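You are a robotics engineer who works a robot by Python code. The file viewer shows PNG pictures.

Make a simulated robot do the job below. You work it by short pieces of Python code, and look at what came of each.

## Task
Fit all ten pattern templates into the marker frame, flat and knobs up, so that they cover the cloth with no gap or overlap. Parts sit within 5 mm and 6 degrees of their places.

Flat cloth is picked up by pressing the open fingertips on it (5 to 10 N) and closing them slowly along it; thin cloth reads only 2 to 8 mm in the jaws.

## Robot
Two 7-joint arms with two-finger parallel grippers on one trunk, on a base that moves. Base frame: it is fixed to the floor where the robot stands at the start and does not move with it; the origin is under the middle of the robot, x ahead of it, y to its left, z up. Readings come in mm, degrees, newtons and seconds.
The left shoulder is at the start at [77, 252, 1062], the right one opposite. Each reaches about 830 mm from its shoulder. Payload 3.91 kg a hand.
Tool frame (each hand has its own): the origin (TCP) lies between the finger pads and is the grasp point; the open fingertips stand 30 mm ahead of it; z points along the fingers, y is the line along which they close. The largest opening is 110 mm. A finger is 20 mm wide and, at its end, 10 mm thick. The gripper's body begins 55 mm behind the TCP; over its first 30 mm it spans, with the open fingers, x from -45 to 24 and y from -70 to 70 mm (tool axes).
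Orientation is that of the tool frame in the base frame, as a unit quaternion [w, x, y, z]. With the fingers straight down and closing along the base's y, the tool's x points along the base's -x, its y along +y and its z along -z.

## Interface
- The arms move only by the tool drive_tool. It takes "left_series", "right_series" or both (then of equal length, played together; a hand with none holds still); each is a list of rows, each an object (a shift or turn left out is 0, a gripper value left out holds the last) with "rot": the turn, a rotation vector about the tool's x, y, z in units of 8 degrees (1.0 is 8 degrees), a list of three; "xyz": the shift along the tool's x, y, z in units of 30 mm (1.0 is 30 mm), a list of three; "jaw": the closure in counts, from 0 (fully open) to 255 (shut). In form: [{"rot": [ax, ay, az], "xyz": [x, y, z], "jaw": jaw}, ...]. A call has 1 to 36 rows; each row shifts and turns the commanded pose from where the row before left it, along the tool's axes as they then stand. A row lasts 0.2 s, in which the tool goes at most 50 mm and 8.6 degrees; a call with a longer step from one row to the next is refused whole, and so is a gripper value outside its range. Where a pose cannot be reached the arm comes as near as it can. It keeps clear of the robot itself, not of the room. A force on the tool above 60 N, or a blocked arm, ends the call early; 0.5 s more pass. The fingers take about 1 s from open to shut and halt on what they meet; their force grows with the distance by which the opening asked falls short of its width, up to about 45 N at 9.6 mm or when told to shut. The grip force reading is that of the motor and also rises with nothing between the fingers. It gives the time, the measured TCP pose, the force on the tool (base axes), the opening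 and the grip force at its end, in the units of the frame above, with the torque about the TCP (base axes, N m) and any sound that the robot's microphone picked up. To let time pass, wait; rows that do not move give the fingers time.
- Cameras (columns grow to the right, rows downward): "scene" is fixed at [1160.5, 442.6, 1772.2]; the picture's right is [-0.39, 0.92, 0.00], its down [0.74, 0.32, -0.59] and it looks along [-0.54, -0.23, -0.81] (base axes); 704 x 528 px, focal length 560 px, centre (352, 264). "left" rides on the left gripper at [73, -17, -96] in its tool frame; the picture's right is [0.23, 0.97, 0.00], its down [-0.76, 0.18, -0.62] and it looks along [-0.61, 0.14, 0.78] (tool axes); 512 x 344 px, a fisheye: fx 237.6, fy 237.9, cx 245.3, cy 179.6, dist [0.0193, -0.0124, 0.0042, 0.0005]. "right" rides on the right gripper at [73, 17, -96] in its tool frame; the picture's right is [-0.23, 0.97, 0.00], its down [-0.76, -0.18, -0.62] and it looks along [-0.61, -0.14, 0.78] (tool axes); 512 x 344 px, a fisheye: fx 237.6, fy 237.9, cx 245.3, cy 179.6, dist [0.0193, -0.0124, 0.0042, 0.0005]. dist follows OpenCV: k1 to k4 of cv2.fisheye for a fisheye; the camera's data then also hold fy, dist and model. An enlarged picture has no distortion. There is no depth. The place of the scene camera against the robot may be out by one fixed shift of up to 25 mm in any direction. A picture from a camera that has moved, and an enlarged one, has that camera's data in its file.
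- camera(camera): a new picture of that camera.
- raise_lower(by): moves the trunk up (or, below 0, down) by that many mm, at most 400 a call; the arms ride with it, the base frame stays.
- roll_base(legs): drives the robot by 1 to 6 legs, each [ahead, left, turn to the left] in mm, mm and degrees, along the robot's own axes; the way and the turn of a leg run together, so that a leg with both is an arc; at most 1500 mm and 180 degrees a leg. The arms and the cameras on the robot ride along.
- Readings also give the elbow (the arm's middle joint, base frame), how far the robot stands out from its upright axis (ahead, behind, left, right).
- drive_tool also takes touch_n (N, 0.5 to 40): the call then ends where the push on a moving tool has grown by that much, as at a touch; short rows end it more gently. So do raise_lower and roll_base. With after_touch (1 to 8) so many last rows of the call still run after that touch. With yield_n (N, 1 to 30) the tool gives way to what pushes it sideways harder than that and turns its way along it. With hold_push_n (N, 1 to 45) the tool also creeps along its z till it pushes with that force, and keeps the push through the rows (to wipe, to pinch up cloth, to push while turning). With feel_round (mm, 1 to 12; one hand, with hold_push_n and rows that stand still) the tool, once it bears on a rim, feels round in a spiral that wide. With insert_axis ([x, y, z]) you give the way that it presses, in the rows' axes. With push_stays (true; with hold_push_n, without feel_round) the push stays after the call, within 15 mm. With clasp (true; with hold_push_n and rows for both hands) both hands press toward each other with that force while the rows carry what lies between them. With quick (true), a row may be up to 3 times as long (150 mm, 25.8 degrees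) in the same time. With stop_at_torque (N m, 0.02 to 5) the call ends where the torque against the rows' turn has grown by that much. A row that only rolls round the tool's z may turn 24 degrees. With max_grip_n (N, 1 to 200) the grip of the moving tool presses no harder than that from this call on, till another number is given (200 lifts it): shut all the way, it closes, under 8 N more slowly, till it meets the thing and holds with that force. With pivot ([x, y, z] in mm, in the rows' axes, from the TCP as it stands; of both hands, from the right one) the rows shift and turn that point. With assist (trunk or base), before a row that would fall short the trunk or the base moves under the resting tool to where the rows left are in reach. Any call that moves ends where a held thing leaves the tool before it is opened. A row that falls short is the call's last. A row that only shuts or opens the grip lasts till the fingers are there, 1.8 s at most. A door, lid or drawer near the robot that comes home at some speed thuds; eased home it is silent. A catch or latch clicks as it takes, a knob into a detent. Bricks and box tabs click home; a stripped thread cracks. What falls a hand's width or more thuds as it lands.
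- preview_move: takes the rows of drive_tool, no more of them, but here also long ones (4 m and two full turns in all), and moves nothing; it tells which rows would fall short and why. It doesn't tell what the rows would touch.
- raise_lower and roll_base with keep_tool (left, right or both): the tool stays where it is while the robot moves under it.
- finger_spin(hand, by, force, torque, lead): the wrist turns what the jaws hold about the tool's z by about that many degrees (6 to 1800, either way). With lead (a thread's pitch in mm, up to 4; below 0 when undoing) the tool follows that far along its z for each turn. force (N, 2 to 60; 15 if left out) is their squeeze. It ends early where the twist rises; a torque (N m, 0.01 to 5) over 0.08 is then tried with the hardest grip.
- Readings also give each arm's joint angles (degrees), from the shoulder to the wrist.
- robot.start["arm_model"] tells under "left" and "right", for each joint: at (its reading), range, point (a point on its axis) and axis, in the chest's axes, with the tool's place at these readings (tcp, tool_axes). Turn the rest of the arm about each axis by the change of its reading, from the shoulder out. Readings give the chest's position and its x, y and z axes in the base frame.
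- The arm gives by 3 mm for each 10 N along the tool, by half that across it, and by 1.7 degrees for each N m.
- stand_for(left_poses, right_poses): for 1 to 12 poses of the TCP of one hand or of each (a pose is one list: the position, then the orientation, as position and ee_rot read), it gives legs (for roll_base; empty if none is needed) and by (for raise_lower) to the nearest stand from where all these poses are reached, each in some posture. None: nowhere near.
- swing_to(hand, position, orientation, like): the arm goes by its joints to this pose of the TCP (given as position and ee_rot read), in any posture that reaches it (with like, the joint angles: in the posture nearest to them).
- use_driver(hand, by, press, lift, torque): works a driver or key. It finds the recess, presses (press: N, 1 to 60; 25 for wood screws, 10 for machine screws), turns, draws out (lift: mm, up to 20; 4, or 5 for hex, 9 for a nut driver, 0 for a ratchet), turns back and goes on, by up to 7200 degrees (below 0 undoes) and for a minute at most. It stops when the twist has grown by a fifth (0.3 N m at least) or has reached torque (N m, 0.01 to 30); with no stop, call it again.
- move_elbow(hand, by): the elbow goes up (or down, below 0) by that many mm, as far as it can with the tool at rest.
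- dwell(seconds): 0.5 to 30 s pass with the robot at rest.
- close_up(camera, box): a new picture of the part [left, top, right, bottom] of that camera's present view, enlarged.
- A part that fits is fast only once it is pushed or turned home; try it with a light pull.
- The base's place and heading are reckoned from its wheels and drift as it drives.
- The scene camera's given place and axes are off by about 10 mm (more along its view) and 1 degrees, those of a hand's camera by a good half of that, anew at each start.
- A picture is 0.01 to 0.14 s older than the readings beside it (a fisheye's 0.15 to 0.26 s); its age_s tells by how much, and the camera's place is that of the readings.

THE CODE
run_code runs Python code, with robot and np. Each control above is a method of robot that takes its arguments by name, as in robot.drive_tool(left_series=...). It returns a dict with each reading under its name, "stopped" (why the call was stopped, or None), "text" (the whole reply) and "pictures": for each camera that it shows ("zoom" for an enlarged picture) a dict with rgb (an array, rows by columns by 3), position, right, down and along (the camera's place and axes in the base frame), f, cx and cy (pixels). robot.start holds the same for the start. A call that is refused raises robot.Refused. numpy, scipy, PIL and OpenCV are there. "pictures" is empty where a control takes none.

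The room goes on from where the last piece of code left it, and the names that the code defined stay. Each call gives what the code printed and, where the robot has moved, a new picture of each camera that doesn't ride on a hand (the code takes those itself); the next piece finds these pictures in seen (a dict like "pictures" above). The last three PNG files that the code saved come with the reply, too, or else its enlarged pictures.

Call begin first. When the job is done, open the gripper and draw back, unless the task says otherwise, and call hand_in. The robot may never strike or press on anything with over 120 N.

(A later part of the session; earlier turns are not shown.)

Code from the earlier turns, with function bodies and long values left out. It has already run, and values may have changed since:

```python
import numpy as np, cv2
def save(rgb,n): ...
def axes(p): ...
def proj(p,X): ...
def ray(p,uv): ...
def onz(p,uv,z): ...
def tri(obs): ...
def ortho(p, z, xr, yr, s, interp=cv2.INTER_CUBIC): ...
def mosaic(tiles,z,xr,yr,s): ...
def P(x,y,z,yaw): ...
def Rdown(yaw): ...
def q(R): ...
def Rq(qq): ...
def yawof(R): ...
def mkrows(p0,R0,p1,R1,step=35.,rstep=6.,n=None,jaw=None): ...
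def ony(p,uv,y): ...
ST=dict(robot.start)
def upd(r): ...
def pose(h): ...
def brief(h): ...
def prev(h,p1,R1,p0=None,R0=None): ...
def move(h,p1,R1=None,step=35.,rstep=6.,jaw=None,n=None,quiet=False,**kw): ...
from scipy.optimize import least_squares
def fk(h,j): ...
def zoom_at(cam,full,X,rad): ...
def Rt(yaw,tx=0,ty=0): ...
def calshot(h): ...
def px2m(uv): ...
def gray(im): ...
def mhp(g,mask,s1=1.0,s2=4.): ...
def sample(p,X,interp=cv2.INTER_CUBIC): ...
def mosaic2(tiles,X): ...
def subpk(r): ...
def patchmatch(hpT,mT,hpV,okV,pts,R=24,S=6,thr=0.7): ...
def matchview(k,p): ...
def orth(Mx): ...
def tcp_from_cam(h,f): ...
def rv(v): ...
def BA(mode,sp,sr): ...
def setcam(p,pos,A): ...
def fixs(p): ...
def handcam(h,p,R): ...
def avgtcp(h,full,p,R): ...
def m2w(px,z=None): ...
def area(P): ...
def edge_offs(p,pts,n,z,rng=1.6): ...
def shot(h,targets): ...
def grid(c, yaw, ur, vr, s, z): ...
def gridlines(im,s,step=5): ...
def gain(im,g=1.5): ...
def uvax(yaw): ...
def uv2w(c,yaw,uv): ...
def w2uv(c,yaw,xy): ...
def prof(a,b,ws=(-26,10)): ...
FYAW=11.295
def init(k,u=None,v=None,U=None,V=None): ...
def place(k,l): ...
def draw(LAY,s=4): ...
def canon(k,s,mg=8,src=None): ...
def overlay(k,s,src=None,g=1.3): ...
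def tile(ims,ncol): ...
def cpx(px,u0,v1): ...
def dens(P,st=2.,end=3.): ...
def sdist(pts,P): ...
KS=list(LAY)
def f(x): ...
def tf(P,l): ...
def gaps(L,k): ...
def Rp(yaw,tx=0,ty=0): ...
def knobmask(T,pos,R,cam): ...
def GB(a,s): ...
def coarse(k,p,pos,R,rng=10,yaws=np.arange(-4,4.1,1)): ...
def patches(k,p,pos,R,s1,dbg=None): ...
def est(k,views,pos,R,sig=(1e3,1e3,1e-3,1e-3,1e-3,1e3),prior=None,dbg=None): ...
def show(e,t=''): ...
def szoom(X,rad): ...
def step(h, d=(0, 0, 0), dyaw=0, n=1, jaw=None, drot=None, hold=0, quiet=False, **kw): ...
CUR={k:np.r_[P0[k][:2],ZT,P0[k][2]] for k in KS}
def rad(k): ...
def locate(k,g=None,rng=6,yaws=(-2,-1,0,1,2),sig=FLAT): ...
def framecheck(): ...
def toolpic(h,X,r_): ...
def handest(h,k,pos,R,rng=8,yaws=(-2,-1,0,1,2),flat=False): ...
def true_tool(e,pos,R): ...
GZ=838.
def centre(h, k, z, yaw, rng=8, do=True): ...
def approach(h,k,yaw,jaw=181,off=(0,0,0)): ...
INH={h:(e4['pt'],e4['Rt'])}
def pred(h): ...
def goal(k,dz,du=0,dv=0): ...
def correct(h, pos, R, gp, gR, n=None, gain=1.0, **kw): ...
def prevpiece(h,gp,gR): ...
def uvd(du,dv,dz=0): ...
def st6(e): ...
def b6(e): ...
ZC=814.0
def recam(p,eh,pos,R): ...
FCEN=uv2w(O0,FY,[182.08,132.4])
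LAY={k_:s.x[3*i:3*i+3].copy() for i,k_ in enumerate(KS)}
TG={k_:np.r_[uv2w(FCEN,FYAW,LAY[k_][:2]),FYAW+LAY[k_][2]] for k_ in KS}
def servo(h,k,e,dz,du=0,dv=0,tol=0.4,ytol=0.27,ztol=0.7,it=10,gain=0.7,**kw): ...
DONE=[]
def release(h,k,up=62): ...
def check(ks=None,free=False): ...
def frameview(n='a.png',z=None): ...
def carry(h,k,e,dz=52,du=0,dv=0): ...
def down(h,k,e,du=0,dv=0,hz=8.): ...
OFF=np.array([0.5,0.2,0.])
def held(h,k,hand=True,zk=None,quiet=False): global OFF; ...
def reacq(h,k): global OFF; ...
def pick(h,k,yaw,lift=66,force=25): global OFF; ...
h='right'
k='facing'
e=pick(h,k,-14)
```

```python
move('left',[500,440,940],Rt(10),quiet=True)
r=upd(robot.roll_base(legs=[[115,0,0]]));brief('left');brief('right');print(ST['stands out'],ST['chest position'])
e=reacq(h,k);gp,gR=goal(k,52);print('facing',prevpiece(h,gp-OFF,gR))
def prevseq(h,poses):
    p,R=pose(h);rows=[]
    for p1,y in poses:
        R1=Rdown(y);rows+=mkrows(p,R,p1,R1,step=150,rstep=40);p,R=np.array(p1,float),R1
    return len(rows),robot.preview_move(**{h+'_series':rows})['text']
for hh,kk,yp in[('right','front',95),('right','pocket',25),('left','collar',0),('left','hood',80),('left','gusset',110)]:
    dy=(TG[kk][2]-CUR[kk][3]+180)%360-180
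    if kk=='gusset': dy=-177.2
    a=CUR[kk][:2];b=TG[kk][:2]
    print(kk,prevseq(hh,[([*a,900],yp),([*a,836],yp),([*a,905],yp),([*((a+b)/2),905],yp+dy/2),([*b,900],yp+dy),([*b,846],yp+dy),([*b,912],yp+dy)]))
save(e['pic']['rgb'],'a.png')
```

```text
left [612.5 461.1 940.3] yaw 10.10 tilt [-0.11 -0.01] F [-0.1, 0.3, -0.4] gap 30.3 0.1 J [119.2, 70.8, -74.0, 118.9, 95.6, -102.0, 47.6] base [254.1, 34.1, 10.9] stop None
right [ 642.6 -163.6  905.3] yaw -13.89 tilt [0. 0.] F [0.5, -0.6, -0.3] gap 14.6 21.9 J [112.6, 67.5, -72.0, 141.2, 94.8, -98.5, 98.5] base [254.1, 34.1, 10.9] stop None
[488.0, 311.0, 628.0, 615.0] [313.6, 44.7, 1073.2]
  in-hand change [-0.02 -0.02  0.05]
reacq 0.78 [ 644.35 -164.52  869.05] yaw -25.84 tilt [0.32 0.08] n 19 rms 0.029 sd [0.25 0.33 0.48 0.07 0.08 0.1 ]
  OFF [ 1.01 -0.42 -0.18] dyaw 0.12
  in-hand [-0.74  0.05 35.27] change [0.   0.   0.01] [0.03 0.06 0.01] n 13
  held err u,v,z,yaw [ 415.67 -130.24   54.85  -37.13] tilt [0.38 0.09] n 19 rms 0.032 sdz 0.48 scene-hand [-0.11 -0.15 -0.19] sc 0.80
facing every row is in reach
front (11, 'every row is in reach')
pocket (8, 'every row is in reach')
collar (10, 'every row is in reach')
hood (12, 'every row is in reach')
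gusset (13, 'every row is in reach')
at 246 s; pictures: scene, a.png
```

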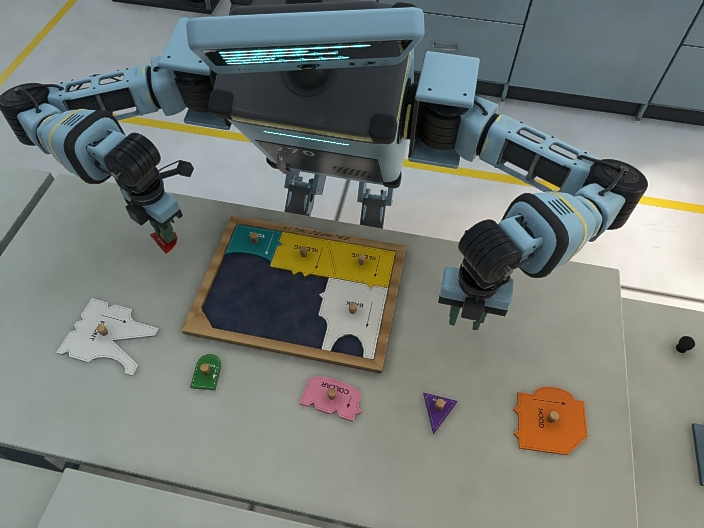

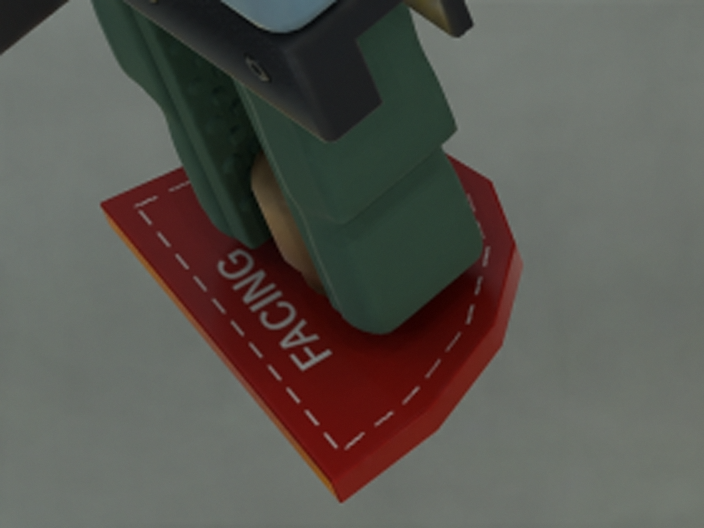

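```python
def level(h):
    Rt_=INH[h][1];Rw=Rdown(0).as_matrix()@Rt_;y=np.degrees(np.arctan2(Rw[1,0],Rw[0,0]));INH[h]=(INH[h][0],Rdown(0).as_matrix().T@Rp(y))
level(h)
REF=[None]
_held1=held
def held(h,k,hand=True,zk=None,quiet=False):
    global OFF
    ref=REF[0]
    if ref is None: return _held1(h,k,hand and rad(k)>56,zk,quiet)
    c=CUR[ref];full=robot.camera(camera=h)['pictures'][h];pa,Ra=avgtcp(h,full,*pose(h));pa=pa+OFF;cp,CA=handcam(h,pa,Ra);fc=setcam(full,cp,CA)
    pos,R=pa+Ra@INH[h][0],Ra@INH[h][1]
    z=setcam(zoom_at(h,fc,np.r_[(pos[:2]*0.55+c[:2]*0.45),ZC],70),cp,CA)
    sc,p1,R1=coarse(ref,z,c[:3],Rp(c[3]),4,(-.7,0,.7));er=est(ref,[z],p1,R1,(1e3,1e3,1,.2,.2,1e3),prior=(c[:3],Rp(c[3])))
    if er is None or er['n']<25: print('  ref lost');return _held1(h,k,False,zk,quiet)
    z=recam(z,er,c[:3],Rp(c[3]));dR=Rp(c[3])@er['R'].T;pos2=c[:3]+dR@(pos-er['pos']);R2=dR@R
    p=szoom(pos2,rad(k)+8);sc,p1,R1=coarse(k,p,pos2,R2,3,(-1,0,1))
    e=est(k,[p,z],pos2 if np.linalg.norm(p1-pos2)<1 else p1,R2,(1e3,1e3,3,0.06,0.06,1e3),prior=(pos2,R2))
    if e is None: print('  lost');return None
    e.update(pic=p,hp=z,dp=e['pos']-pos2,score=sc,eh=None);t=TG[k];e['err']=np.r_[w2uv(t,FYAW,e['pos']),e['pos'][2]-ZC,(e['yaw']-t[2]+180)%360-180]
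    Rw=dR@Ra;pw=c[:3]+dR@(pa-er['pos']);INH[h]=(Rw.T@(e['pos']-pw),Rw.T@rv([0,0,e['yaw']-np.degrees(np.arctan2(R2[1,0],R2[0,0]))])@R2);OFF=OFF+0.25*(pw-pa)
    if not quiet: print('  held2 err',e['err'].round(2),'tilt',e['tilt'].round(2),'n',e['n'],er['n'],'rms %.3f %.3f'%(e['rms'],er['rms']),'sd',e['sd'][:3].round(2),er['sd'][:3].round(2),'dp',e['dp'].round(2),'inh',INH[h][0].round(2))
    return e
move('left',[560,540,940],Rt(10),quiet=True)
e=held(h,k);e=carry(h,k,e,dz=50)
correct(h,e['pos'],e['R'],*goal(k,14),n=5,touch_n=5,hold=2);e=held(h,k)
REF[0]='back';e=held(h,k);e=held(h,k)
save(e['pic']['rgb'],'a.png');save(e['hp']['rgb'],'b.png')
```

```text
held err u,v,z,yaw [ 415.55 -130.62   55.17  -37.15] tilt [-0.03  0.01] n 19 rms 0.009 sdz 0.48 scene-hand [-0.41 -0.01  0.  ] sc 0.78
right [688.6 268.3 899.2] yaw 22.96 tilt [0. 0.] F [0.5, 1.7, -0.3] gap 14.6 22.7 J [118.9, -13.2, -81.6, 67.9, 83.8, -97.3, 68.5] base [254.5, 34.1, 10.9] stop None
  held err u,v,z,yaw [ 0.26 -0.23 49.75 -0.04] tilt [0.08 0.03] n 18 rms 0.011 sdz 0.47 scene-hand [ 0.21  0.12 -0.03] sc 0.72
right [689.5 269.2 863.2] yaw 22.96 tilt [0. 0.] F [0.1, 1.2, 0.6] gap 14.6 22.3 J [115.4, -13.1, -83.8, 67.7, 81.2, -94.7, 68.1] base [254.5, 34.2, 10.9] stop None
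  held err u,v,z,yaw [-0.25  0.69 13.76 -0.08] tilt [0.07 0.05] n 18 rms 0.013 sdz 0.47 scene-hand [-0.11  0.05  0.02] sc 0.73
  held2 err [-0.26  0.89 14.18 -0.06] tilt [0.12 0.05] n 29 82 rms 0.039 0.021 sd [0.02 0.03 0.05] [0.02 0.02 0.05] dp [-0.01  0.14  0.19] inh [-0.78  0.19 35.08]
  held2 err [-0.26  0.89 14.18 -0.06] tilt [0.13 0.04] n 29 82 rms 0.040 0.021 sd [0.02 0.03 0.05] [0.02 0.02 0.04] dp [-0.01  0.    0.01] inh [-0.78  0.19 35.08]
at 254 s; pictures: scene, a.png, b.png
```

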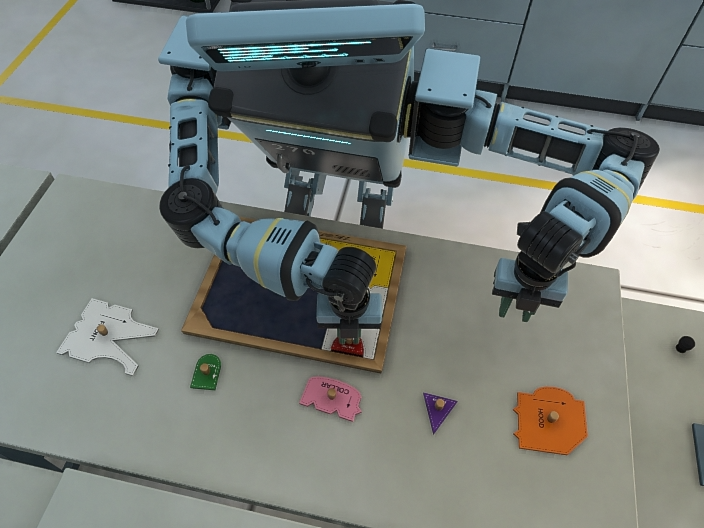

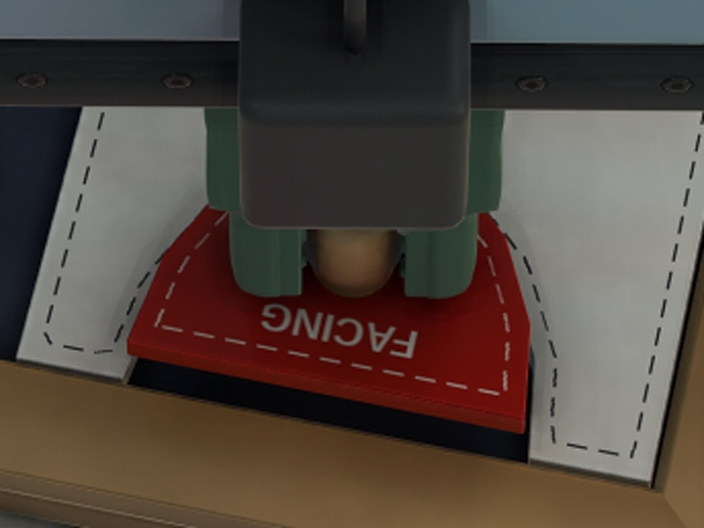

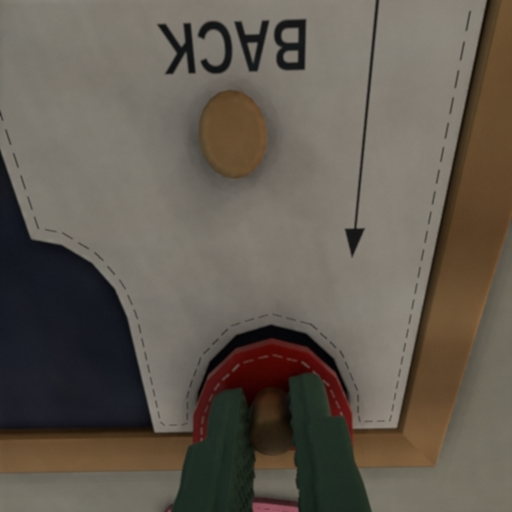

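```python
def curlay(): return {j:(np.r_[w2uv(FCEN,FYAW,CUR[j]),(CUR[j][3]-FYAW+180)%360-180] if j in DONE else LAY[j]) for j in KS}
def best(k):
    L=curlay()
    def g(x):
        L[k]=LAY[k]+x;return np.r_[np.exp(-gaps(L,k)/0.6),x[2]*0.5]
    x=least_squares(g,np.zeros(3)).x;L[k]=LAY[k]+x;print(' best',k,x.round(2),'gaps',np.percentile(gaps(L,k),[0,5,50]).round(2));return x
x=best(k)
e=down(h,k,e,du=x[0],dv=x[1]+0.15,hz=7.5)
save(e['pic']['rgb'],'a.png');save(e['hp']['rgb'],'b.png')
```

```text
best facing [-0.17  0.06  0.04] gaps [0.57 0.63 0.88]
  held2 err [-0.3  -0.3   7.59 -0.09] tilt [-0.25 -0.12] n 28 81 rms 0.027 0.022 sd [0.02 0.03 0.05] [0.02 0.02 0.04] dp [ 0.01 -0.07 -0.02] inh [-0.75  0.12 35.1 ]
   None
   servo [-0.38 -0.21  7.83 -0.09] [-0.3  -0.15] F [0.1, -0.6, -0.5] 
   servo [-0.78  0.61  7.95 -0.06] [0.18 0.04] F [-0.5, -0.5, -0.1] 
   servo [ 0.35  0.83  7.7  -0.09] [0.16 0.05] F [0.4, 0.3, 0.7] 
   servo [-0.43 -0.33  7.34 -0.09] [0.14 0.03] F [-0.7, -0.4, 0.4] 
   servo [-0.15  0.17  7.66 -0.08] [0.16 0.05] F [0.1, -0.2, -0.1] 
right [688.7 268.1 848.5] yaw 23.18 tilt [-0.11 -0.02] F [-0.5, 0.1, 1.1] gap 14.6 22.5 J [114.0, -13.0, -84.5, 67.8, 80.1, -93.7, 68.0] base [254.5, 34.2, 10.9] stop None
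  held2 err [ 0.05  0.12 -0.02 -0.12] tilt [0.11 0.03] n 27 82 rms 0.048 0.020 sd [0.03 0.03 0.06] [0.02 0.02 0.04] dp [ 0.06 -0.2  -0.05] inh [-0.73 -0.13 35.22]
at 263 s; pictures: scene, a.png, b.png
```

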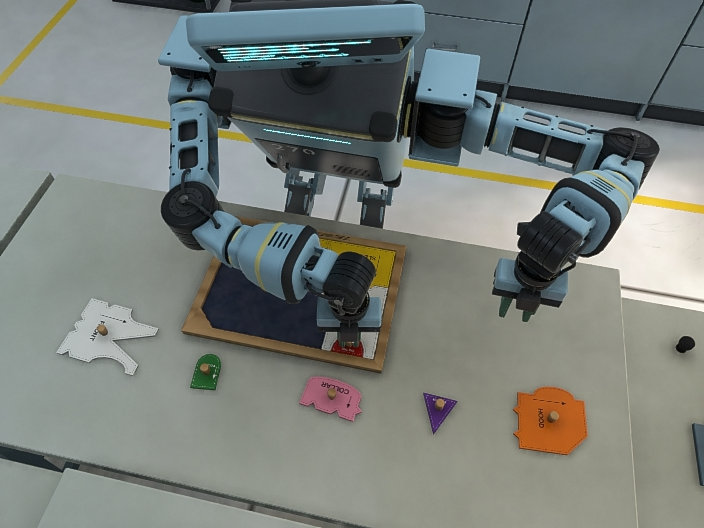

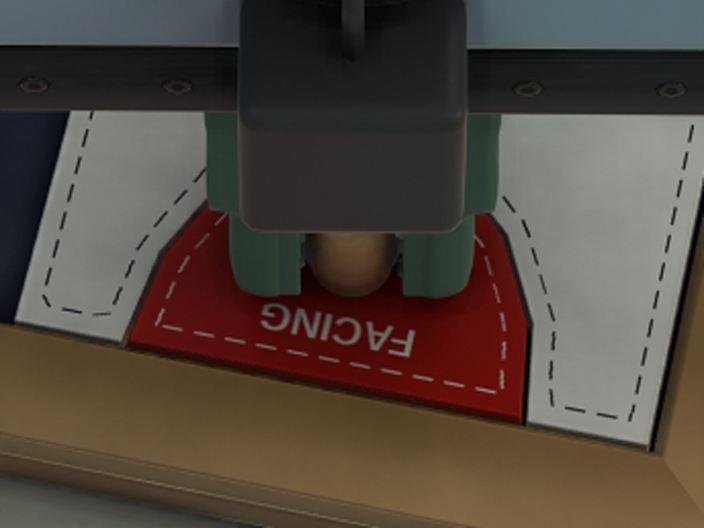

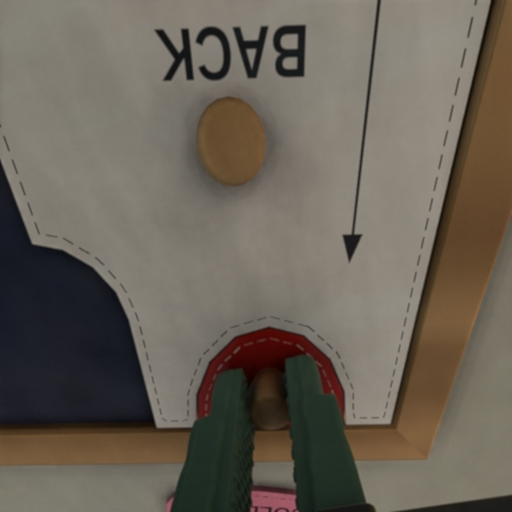

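```python
release(h,k);REF[0]=None
move('right',[800,-130,915],Rt(60));check()
k='front';e=pick(h,k,100);e=carry(h,k,e)
save(e['pic']['rgb'],'a.png');save(e['eh']['pic']['rgb'],'b.png')
```

```text
right [689.3 268.4 848.7] yaw 23.18 tilt [0. 0.] F [0.2, -0.4, -0.5] gap 30.2 0.0 J [113.9, -13.0, -84.6, 67.8, 80.0, -93.6, 68.0] base [254.5, 34.2, 10.9] stop None
right [ 800.4 -128.6  912.3] yaw 60.41 tilt [0.1  0.06] F [0.2, -0.2, 0.1] gap 30.2 0.1 J [115.9, 51.2, -75.1, 106.8, 89.0, -100.5, 5.5] base [254.5, 34.2, 10.9] stop None
 check sl1 u,v [ 0.22 -0.06] yaw -0.08 n 102 rms 0.015 
 check back u,v [0.1  0.31] yaw 0.09 n 122 rms 0.028 
 check sl2 u,v [0.1 0.1] yaw -0.10 n 105 rms 0.019 
 check yoke u,v [-0.28  0.14] yaw 0.32 n 71 rms 0.023 
 check facing u,v [0.08 0.12] yaw -0.09 n 20 rms 0.008 
right [ 854.1 -185.5  900.2] yaw 99.98 tilt [-0.29 -0.35] F [-1.1, -0.2, -1.3] gap 32.3 0.1 J [114.9, 53.4, -75.9, 94.4, 86.4, -99.0, -48.7] base [254.5, 34.2, 10.9] stop None
right [ 853.7 -186.7  871.8] yaw 99.82 tilt [-0.22 -0.26] F [0.6, -0.9, 0.1] gap 32.3 0.1 J [112.0, 53.7, -76.5, 94.8, 84.5, -96.1, -48.7] base [254.5, 34.2, 10.9] stop None
 scene check (np.float32(0.66), 119, array([ 0.01, -0.01,  0.  ]))
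 centre: score 0.52 n 94 tool [ 854.91 -186.85  872.86] read-true [-1.82 -0.61 -0.74] d [ 1.56  1.02 -4.86] dr [ 0.29 -0.22  0.13]
 centre: score 0.52 n 94 tool [ 854.92 -186.85  872.86] read-true [-1.83 -0.62 -0.74] d [ 1.55  1.02 -4.86] dr [ 0.29 -0.23  0.13]
right [ 856.  -185.5  867.3] yaw 99.82 tilt [0.05 0.41] F [0.8, -0.4, 0.5] gap 32.3 0.1 J [111.3, 53.6, -76.4, 94.2, 84.3, -95.0, -49.2] base [254.5, 34.2, 10.9] stop None
 centre: score 0.23 n 97 tool [ 857.6  -185.49  841.13] read-true [-0.11 -0.1  -2.89] d [-1.13 -0.34 -2.83] dr [-0.36  0.04  0.15]
 centre: score 0.50 n 95 tool [ 857.18 -186.03  837.06] read-true [-0.95  0.13 -0.79] d [-0.71  0.2   1.24] dr [-0.38  0.07  0.15]
 centre: score 0.53 n 93 tool [ 856.76 -186.33  836.36] read-true [-0.54  0.43 -0.09] d [-0.29  0.5   1.94] dr [-0.37  0.06  0.16]
right [ 855.6 -184.5  837.9] yaw 99.98 tilt [-0.04  0.48] F [0.3, 0.2, 0.2] gap 14.7 21.1 J [108.3, 53.4, -77.0, 94.1, 82.2, -92.0, -49.2] base [254.5, 34.2, 10.9] stop None
 in-hand [ 0.69  0.41 34.01] n 92
  in-hand [ 0.67  0.39 33.99] change [-0.02 -0.03 -0.02] [-0. -0.  0.] n 93
  held err u,v,z,yaw [339.32 148.78  56.    85.71] tilt [ 0.01 -0.01] n 107 rms 0.015 sdz 0.18 scene-hand [-0.2  -0.13 -0.4 ] sc 0.51
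right [642.8 117.9 899.4] yaw 14.25 tilt [ 0.24 -0.09] F [-0.2, -0.7, -0.9] gap 14.7 21.0 J [116.3, 11.9, -79.5, 110.3, 87.5, -100.8, 94.4] base [254.5, 34.2, 10.9] stop None
  in-hand [ 0.65  0.39 34.01] change [-0.02  0.01  0.03] [-0.    0.02  0.02] n 93
  held err u,v,z,yaw [-0.24 -0.57 52.6   0.03] tilt [ 0.14 -0.01] n 109 rms 0.016 sdz 0.16 scene-hand [-0.37  0.16  0.03] sc 0.50
at 284 s; pictures: scene, a.png, b.png
```

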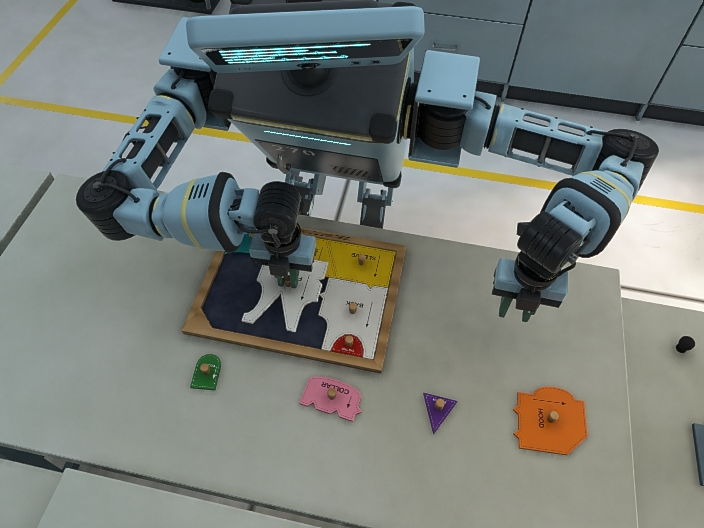

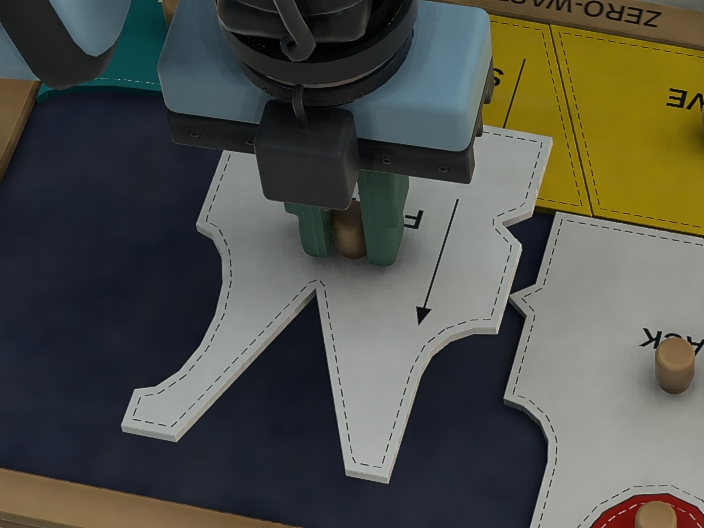

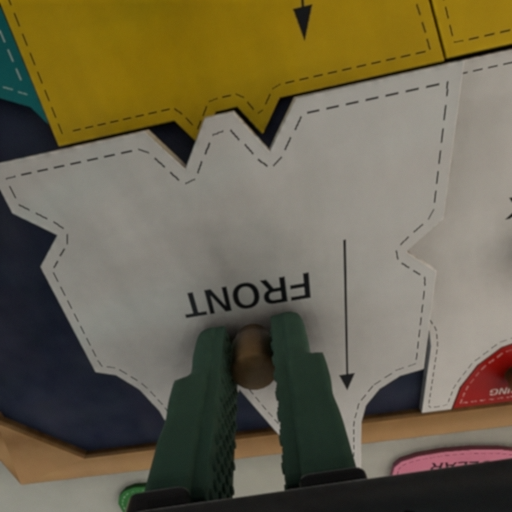

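```python
x=best(k)
e=down(h,k,e,du=x[0]+0.15,dv=x[1]+0.15,hz=7.5)
save(e['pic']['rgb'],'a.png');save(toolpic(h,e['pos']-OFF,75)[0]['rgb'],'b.png')
```

```text
best front [ 0.04  0.01 -0.01] gaps [0.38 0.86 1.07]
  held err u,v,z,yaw [2.03 0.85 6.68 0.16] tilt [-0.32 -0.24] n 108 rms 0.018 sdz 0.17 scene-hand [-0.05 -0.01 -0.8 ] sc 0.51
   None
   servo [-0.2   0.82  7.89  0.1 ] [ 0.13 -0.01] F [-0.2, 0.1, -0.8] 
   servo [-0.12 -0.73  7.38  0.13] [ 0.13 -0.03] F [0.2, 0.2, -1.2] 
   servo [-0.18  0.51  7.8   0.13] [ 0.14 -0.03] F [0.4, 0.0, -1.3] 
right [644.8 119.3 848.6] yaw 14.25 tilt [ 0.36 -0.07] F [0.4, 0.2, 0.6] gap 14.7 21.2 J [112.4, 12.6, -84.6, 110.2, 81.7, -96.4, 93.3] base [254.5, 34.2, 10.9] stop None
  held err u,v,z,yaw [-0.3   0.63 -0.01  0.11] tilt [ 0.04 -0.01] n 108 rms 0.016 sdz 0.17 scene-hand [-0.69  0.2   0.05] sc 0.55
at 292 s; pictures: scene, a.png, b.png
```

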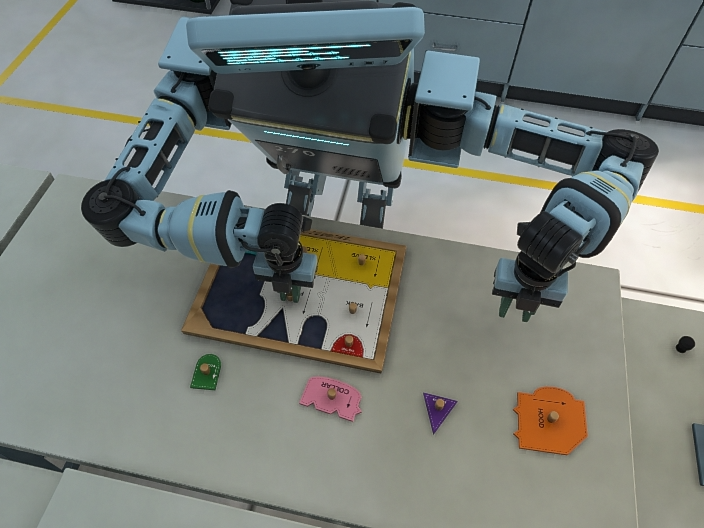

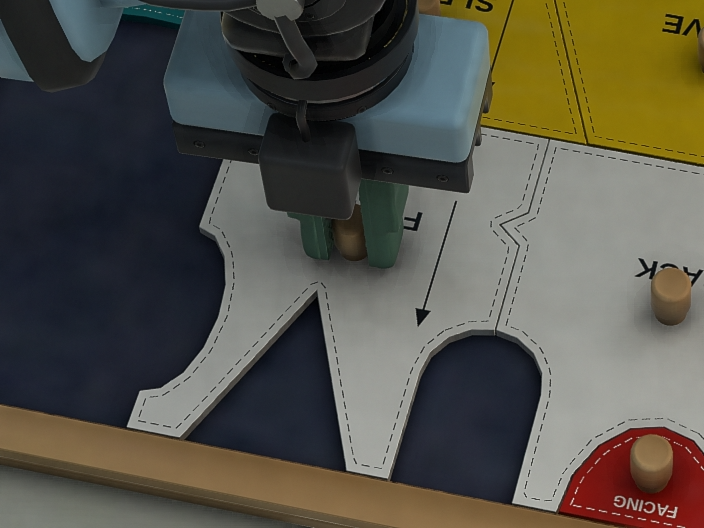

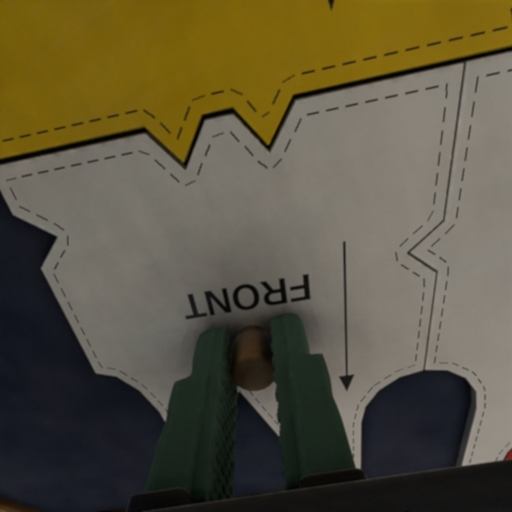

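```python
e=servo(h,k,e,0.15,du=0.1,dv=-0.1,tol=0.3,ztol=0.5,it=8,gain=0.5)
if np.abs(e['err'][:2]).max()<0.45 and e['err'][2]<0.7:
    release(h,k);move('right',[800,-130,915],Rt(20));check();frameview()
```

```text
servo [-0.07 -0.43 -0.12  0.11] [0.05 0.  ] F [-0.8, 0.0, 0.7] 
   servo [ 0.82 -0.07  0.1   0.11] [0.03 0.  ] F [-0.1, 0.1, 0.0] 
   servo [-0.03 -0.34 -0.09  0.09] [0.05 0.01] F [1.0, 0.2, 0.2] 
right [642.  118.8 847.6] yaw 14.25 tilt [ 0.37 -0.18] F [-0.1, -0.3, 0.5] gap 30.7 0.2 J [112.4, 12.7, -84.6, 110.3, 81.8, -96.4, 93.4] base [254.5, 34.2, 10.9] stop None
right [ 797.8 -128.6  913.1] yaw 19.70 tilt [0.3  0.28] F [0.3, 0.8, -0.4] gap 30.7 0.0 J [117.3, 51.6, -76.5, 107.3, 89.9, -99.8, 46.6] base [254.5, 34.2, 10.9] stop None
 check sl1 u,v [ 0.22 -0.06] yaw -0.08 n 102 rms 0.015 
 check back u,v [0.08 0.28] yaw 0.06 n 121 rms 0.027 
 check sl2 u,v [ 0.29 -0.05] yaw -0.22 n 104 rms 0.019 
 check yoke u,v [-0.13  0.1 ] yaw 0.19 n 71 rms 0.023 
 check facing u,v [0.08 0.12] yaw -0.09 n 20 rms 0.008 
 check front u,v [-0.11 -0.29] yaw 0.10 n 140 rms 0.018
at 300 s; pictures: scene, a.png
```

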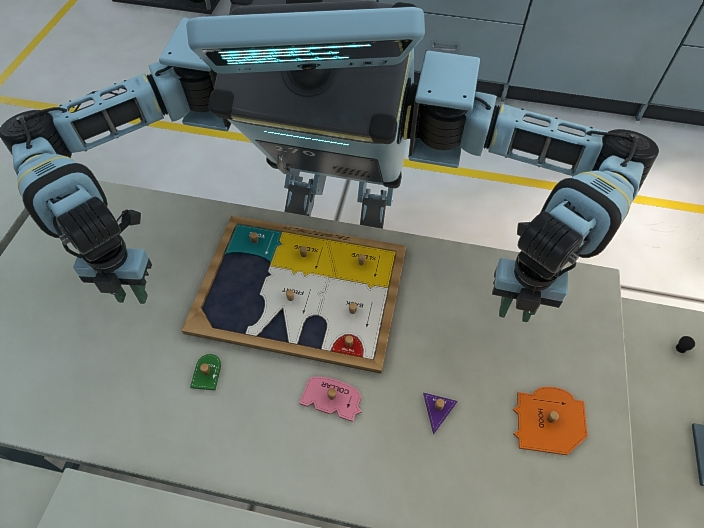

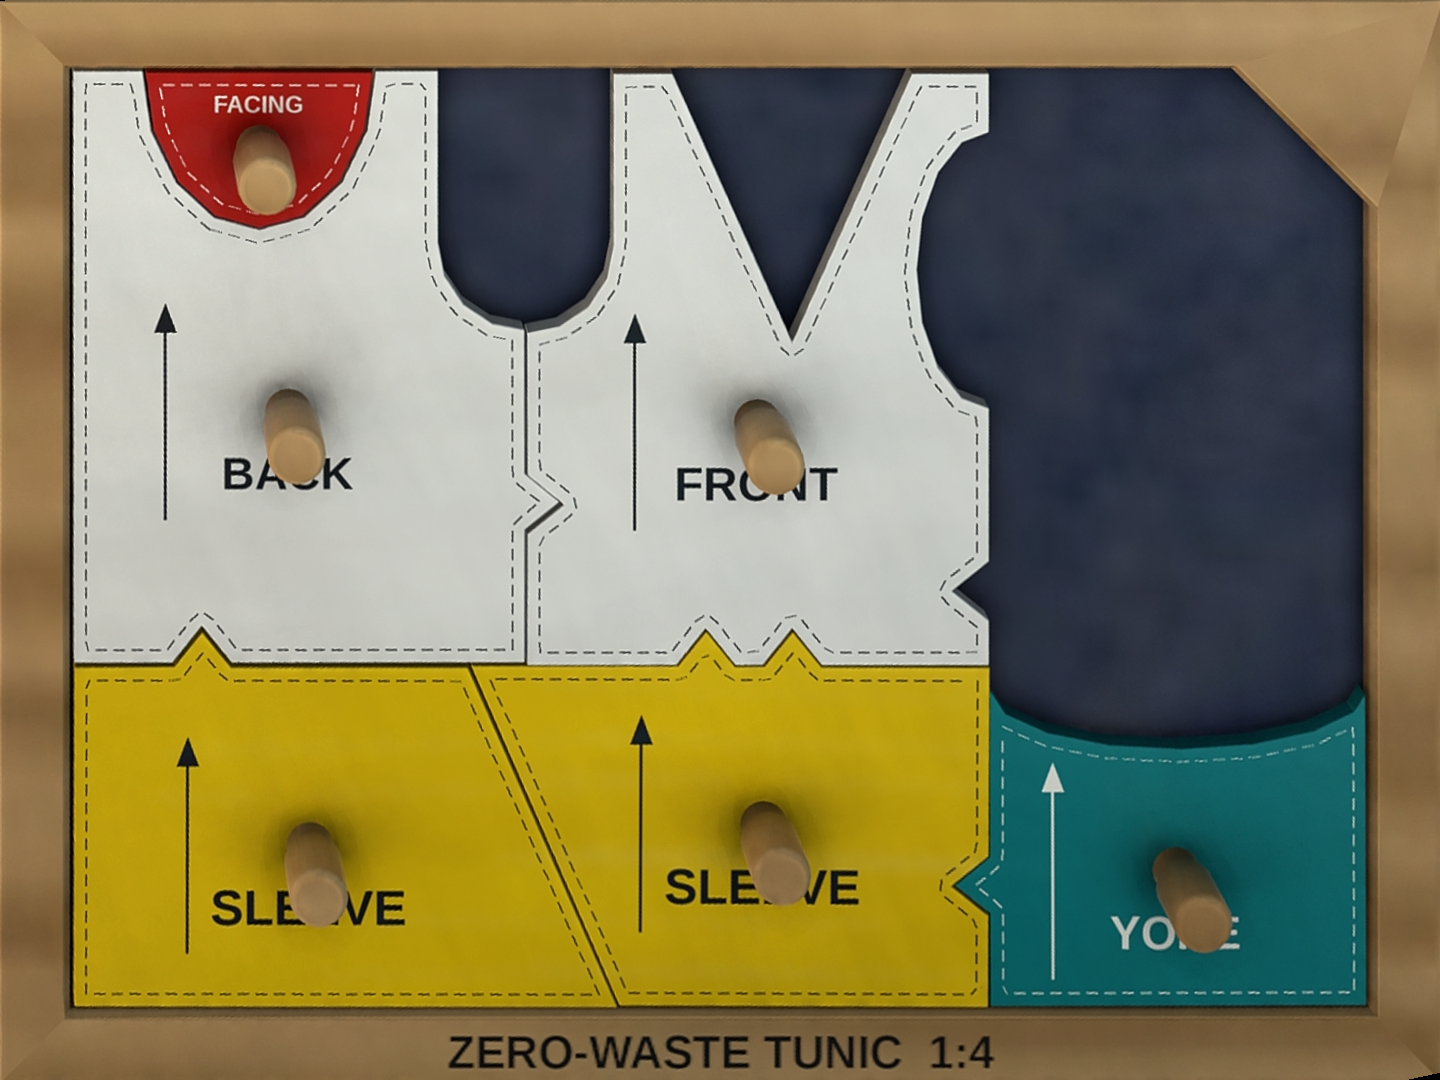

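```python
move('right',[700,-280,935],Rt(10),quiet=True)
h='left';k='hood';e=pick(h,k,105);e=carry(h,k,e)
save(e['pic']['rgb'],'a.png');save(e['eh']['pic']['rgb'],'b.png')
```

```text
left [677.8 662.7 901.3] yaw 105.11 tilt [0.32 0.04] F [-0.4, -0.1, 0.0] gap 31.5 0.0 J [115.8, 67.7, -75.5, 76.0, 85.5, -97.4, 101.8] base [254.5, 34.2, 10.9] stop None
left [676.3 664.  871.8] yaw 104.95 tilt [0.23 0.11] F [1.0, 0.6, 0.2] gap 31.5 0.1 J [112.3, 68.1, -75.8, 76.4, 85.1, -93.7, 101.6] base [254.5, 34.2, 10.9] stop None
 scene check (np.float32(0.58), 75, array([ 0.  , -0.01, -0.  ]))
 centre: score 0.43 n 82 tool [677.31 662.9  874.  ] read-true [-1.19  1.43 -1.96] d [ 1.23 -0.91 -6.  ] dr [-0.13  0.25  0.06]
 centre: score 0.42 n 82 tool [677.32 662.91 874.  ] read-true [-1.2   1.43 -1.96] d [ 1.22 -0.91 -6.  ] dr [-0.13  0.24  0.06]
left [677.3 662.  866.1] yaw 104.95 tilt [-0.16 -0.02] F [-0.2, -0.6, 1.0] gap 31.5 0.0 J [111.7, 67.6, -75.9, 75.9, 85.1, -93.4, 101.7] base [254.5, 34.2, 10.9] stop None
 centre: score 0.43 n 80 tool [679.04 661.74 837.86] read-true [-0.71  0.33 -1.24] d [-0.49  0.25  0.44] dr [ 0.05 -0.18  0.05]
left [679.  661.3 835.9] yaw 104.95 tilt [-0.16 -0.02] F [-0.1, 0.2, 0.1] gap 14.9 26.8 J [108.4, 67.2, -76.2, 75.3, 84.6, -89.7, 101.4] base [254.5, 34.2, 10.9] stop None
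 in-hand [-0.36 -0.25 32.26] n 81
  in-hand [-0.35 -0.24 32.25] change [ 0.01  0.01 -0.01] [-0.02  0.   -0.  ] n 81
  held err u,v,z,yaw [-636.54  108.37   56.01   94.08] tilt [ 0. -0.] n 67 rms 0.011 sdz 0.22 scene-hand [ 0.19 -0.14 -0.8 ] sc 0.50
left [697.3  18.1 899.4] yaw 10.78 tilt [ 0.24 -0.09] F [0.2, 0.5, -0.3] gap 14.9 26.3 J [118.7, -2.6, -82.3, 88.9, 86.2, -97.7, 90.9] base [254.5, 34.2, 10.9] stop None
  in-hand [-0.34 -0.23 32.26] change [0.01 0.01 0.01] [-0.01  0.01  0.  ] n 80
  held err u,v,z,yaw [-0.65  0.08 52.54  0.01] tilt [-0.17  0.14] n 67 rms 0.020 sdz 0.21 scene-hand [-0.66 -0.1  -0.28] sc 0.42
at 320 s; pictures: scene, a.png, b.png
```

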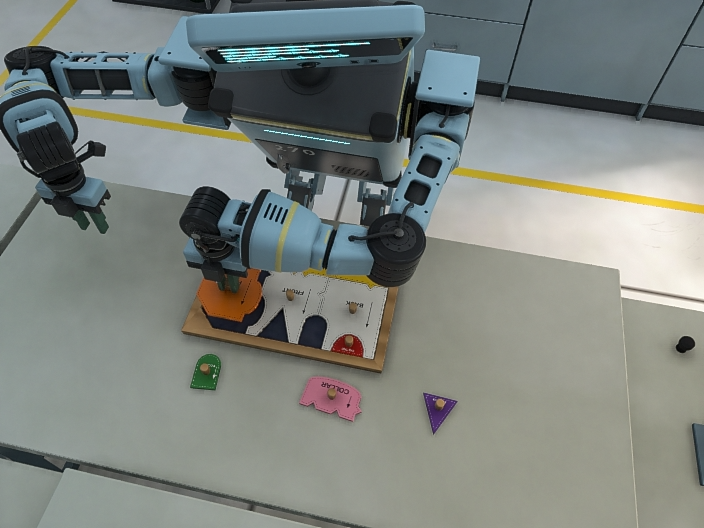

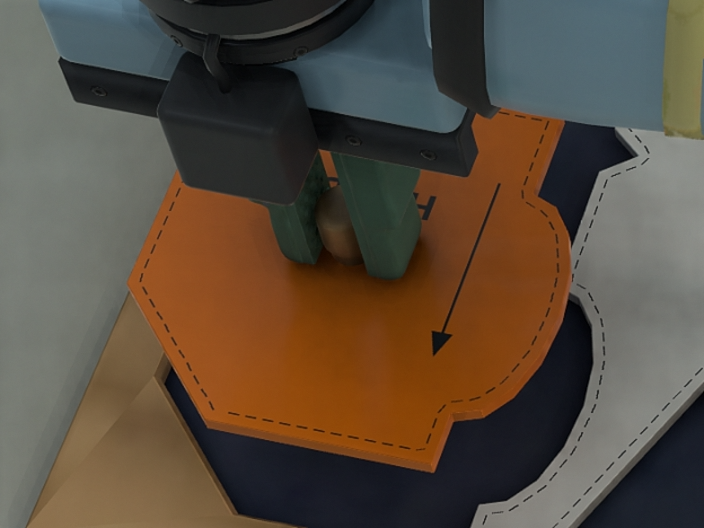

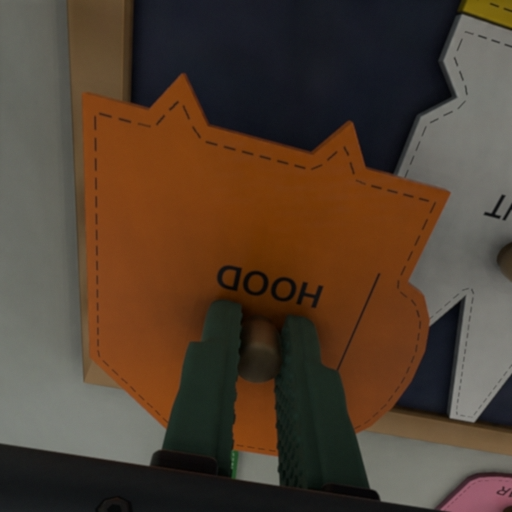

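```python
x=best(k)
e=down(h,k,e,du=x[0]+0.15,dv=x[1],hz=7.5)
save(e['pic']['rgb'],'a.png');save(toolpic(h,e['pos']-OFF,75)[0]['rgb'],'b.png')
```

```text
best hood [-0.14  0.03  0.03] gaps [0.56 1.11 1.24]
  held err u,v,z,yaw [0.7  0.19 7.59 0.07] tilt [-0.02 -0.3 ] n 61 rms 0.018 sdz 0.23 scene-hand [-0.49 -0.03 -0.66] sc 0.42
   None
   servo [-0.3  -0.06  7.79  0.08] [-0.02 -0.31] F [-0.2, -0.1, -1.0] 
left [696.3  16.3 847.3] yaw 10.91 tilt [0.08 0.35] F [0.0, -0.1, -0.5] gap 14.9 26.6 J [113.9, -2.7, -86.2, 88.4, 81.6, -94.4, 90.4] base [254.5, 34.2, 10.9] stop None
  held err u,v,z,yaw [ 0.17 -0.7   0.34  0.08] tilt [ 0.01 -0.26] n 61 rms 0.016 sdz 0.23 scene-hand [ 0.05  0.39 -0.76] sc 0.42
at 325 s; pictures: scene, a.png, b.png
```

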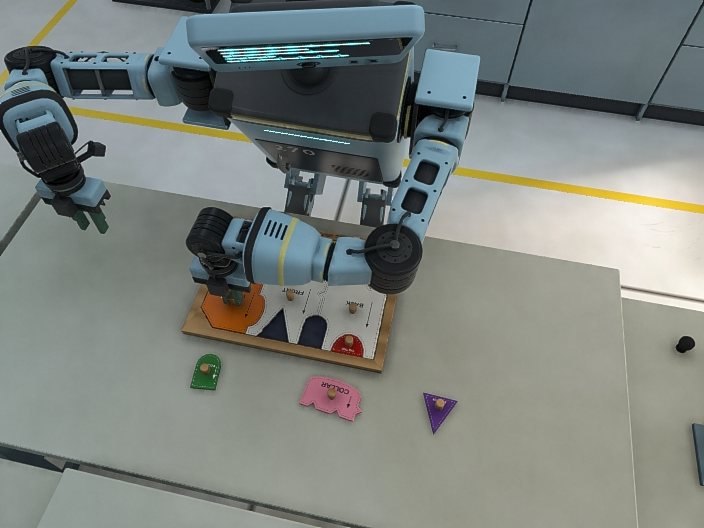

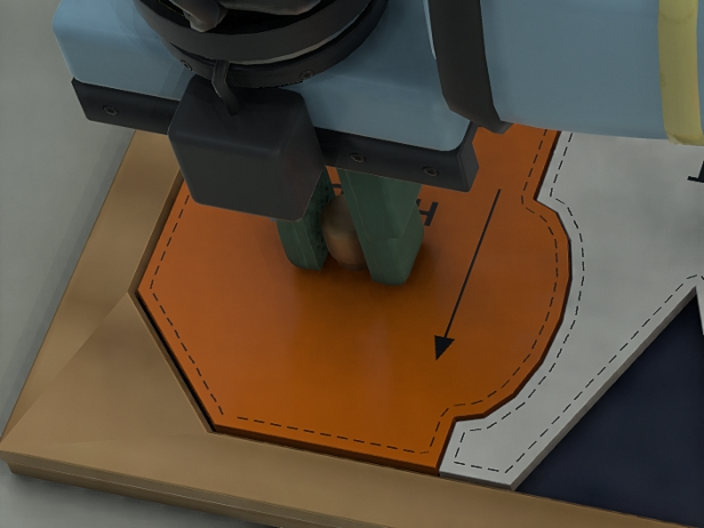

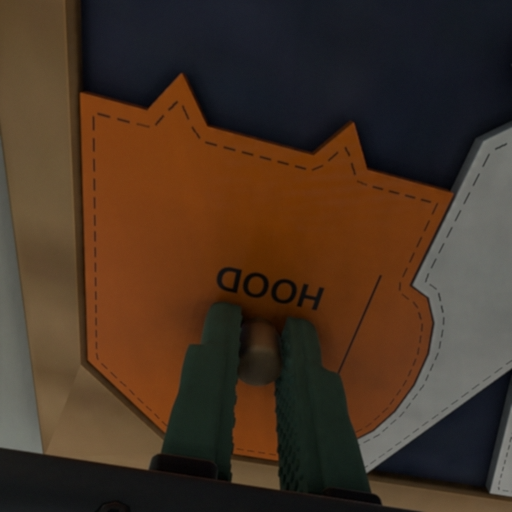

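```python
e=servo(h,k,e,0.1,du=0.0,dv=0.35,tol=0.35,ztol=0.5,it=8,gain=0.6)
if abs(e['err'][0])<0.5 and -0.1<e['err'][1]<0.9 and e['err'][2]<0.7:
    release(h,k);move('left',[640,480,915],Rt(10));check();frameview()
```

```text
servo [-0.3  -0.97 -0.03  0.07] [-0.   -0.03] F [0.7, -0.8, 3.5] 
   servo [ 0.23 -0.11 -0.19  0.02] [ 0.03 -0.03] F [-0.5, -0.3, 4.0] 
   servo [-0.05  0.89 -0.06  0.05] [ 0.04 -0.03] F [-0.3, 0.5, 0.8] 
   servo [-0.06  0.91 -0.06  0.07] [ 0.03 -0.03] F [0.2, -0.7, -0.2] 
   servo [0.07 0.09 0.09 0.08] [ 0.   -0.05] F [-0.3, 0.6, 0.2] 
left [697.1  17.3 846.7] yaw 10.91 tilt [-0.02  0.23] F [0.8, -0.4, 0.2] gap 29.8 0.1 J [114.7, -2.5, -86.7, 88.5, 82.4, -93.6, 90.4] base [254.5, 34.2, 10.9] stop None
left [640.4 481.7 910.8] yaw 9.87 tilt [ 0.14 -0.33] F [-0.8, -0.1, 0.4] gap 29.8 0.0 J [113.3, 69.0, -72.7, 112.1, 90.7, -99.3, 41.6] base [254.5, 34.2, 10.9] stop None
 check sl1 u,v [ 0.22 -0.06] yaw -0.08 n 102 rms 0.016 
 check back u,v [0.08 0.28] yaw 0.06 n 122 rms 0.027 
 check sl2 u,v [ 0.29 -0.05] yaw -0.22 n 104 rms 0.018 
 check yoke u,v [-0.13  0.1 ] yaw 0.19 n 71 rms 0.023 
 check facing u,v [0.08 0.12] yaw -0.09 n 20 rms 0.008 
 check front u,v [-0.17 -0.15] yaw 0.21 n 139 rms 0.016 
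 check hood u,v [ 0.15 -0.02] yaw 0.08 n 97 rms 0.018
at 336 s; pictures: scene, a.png
```

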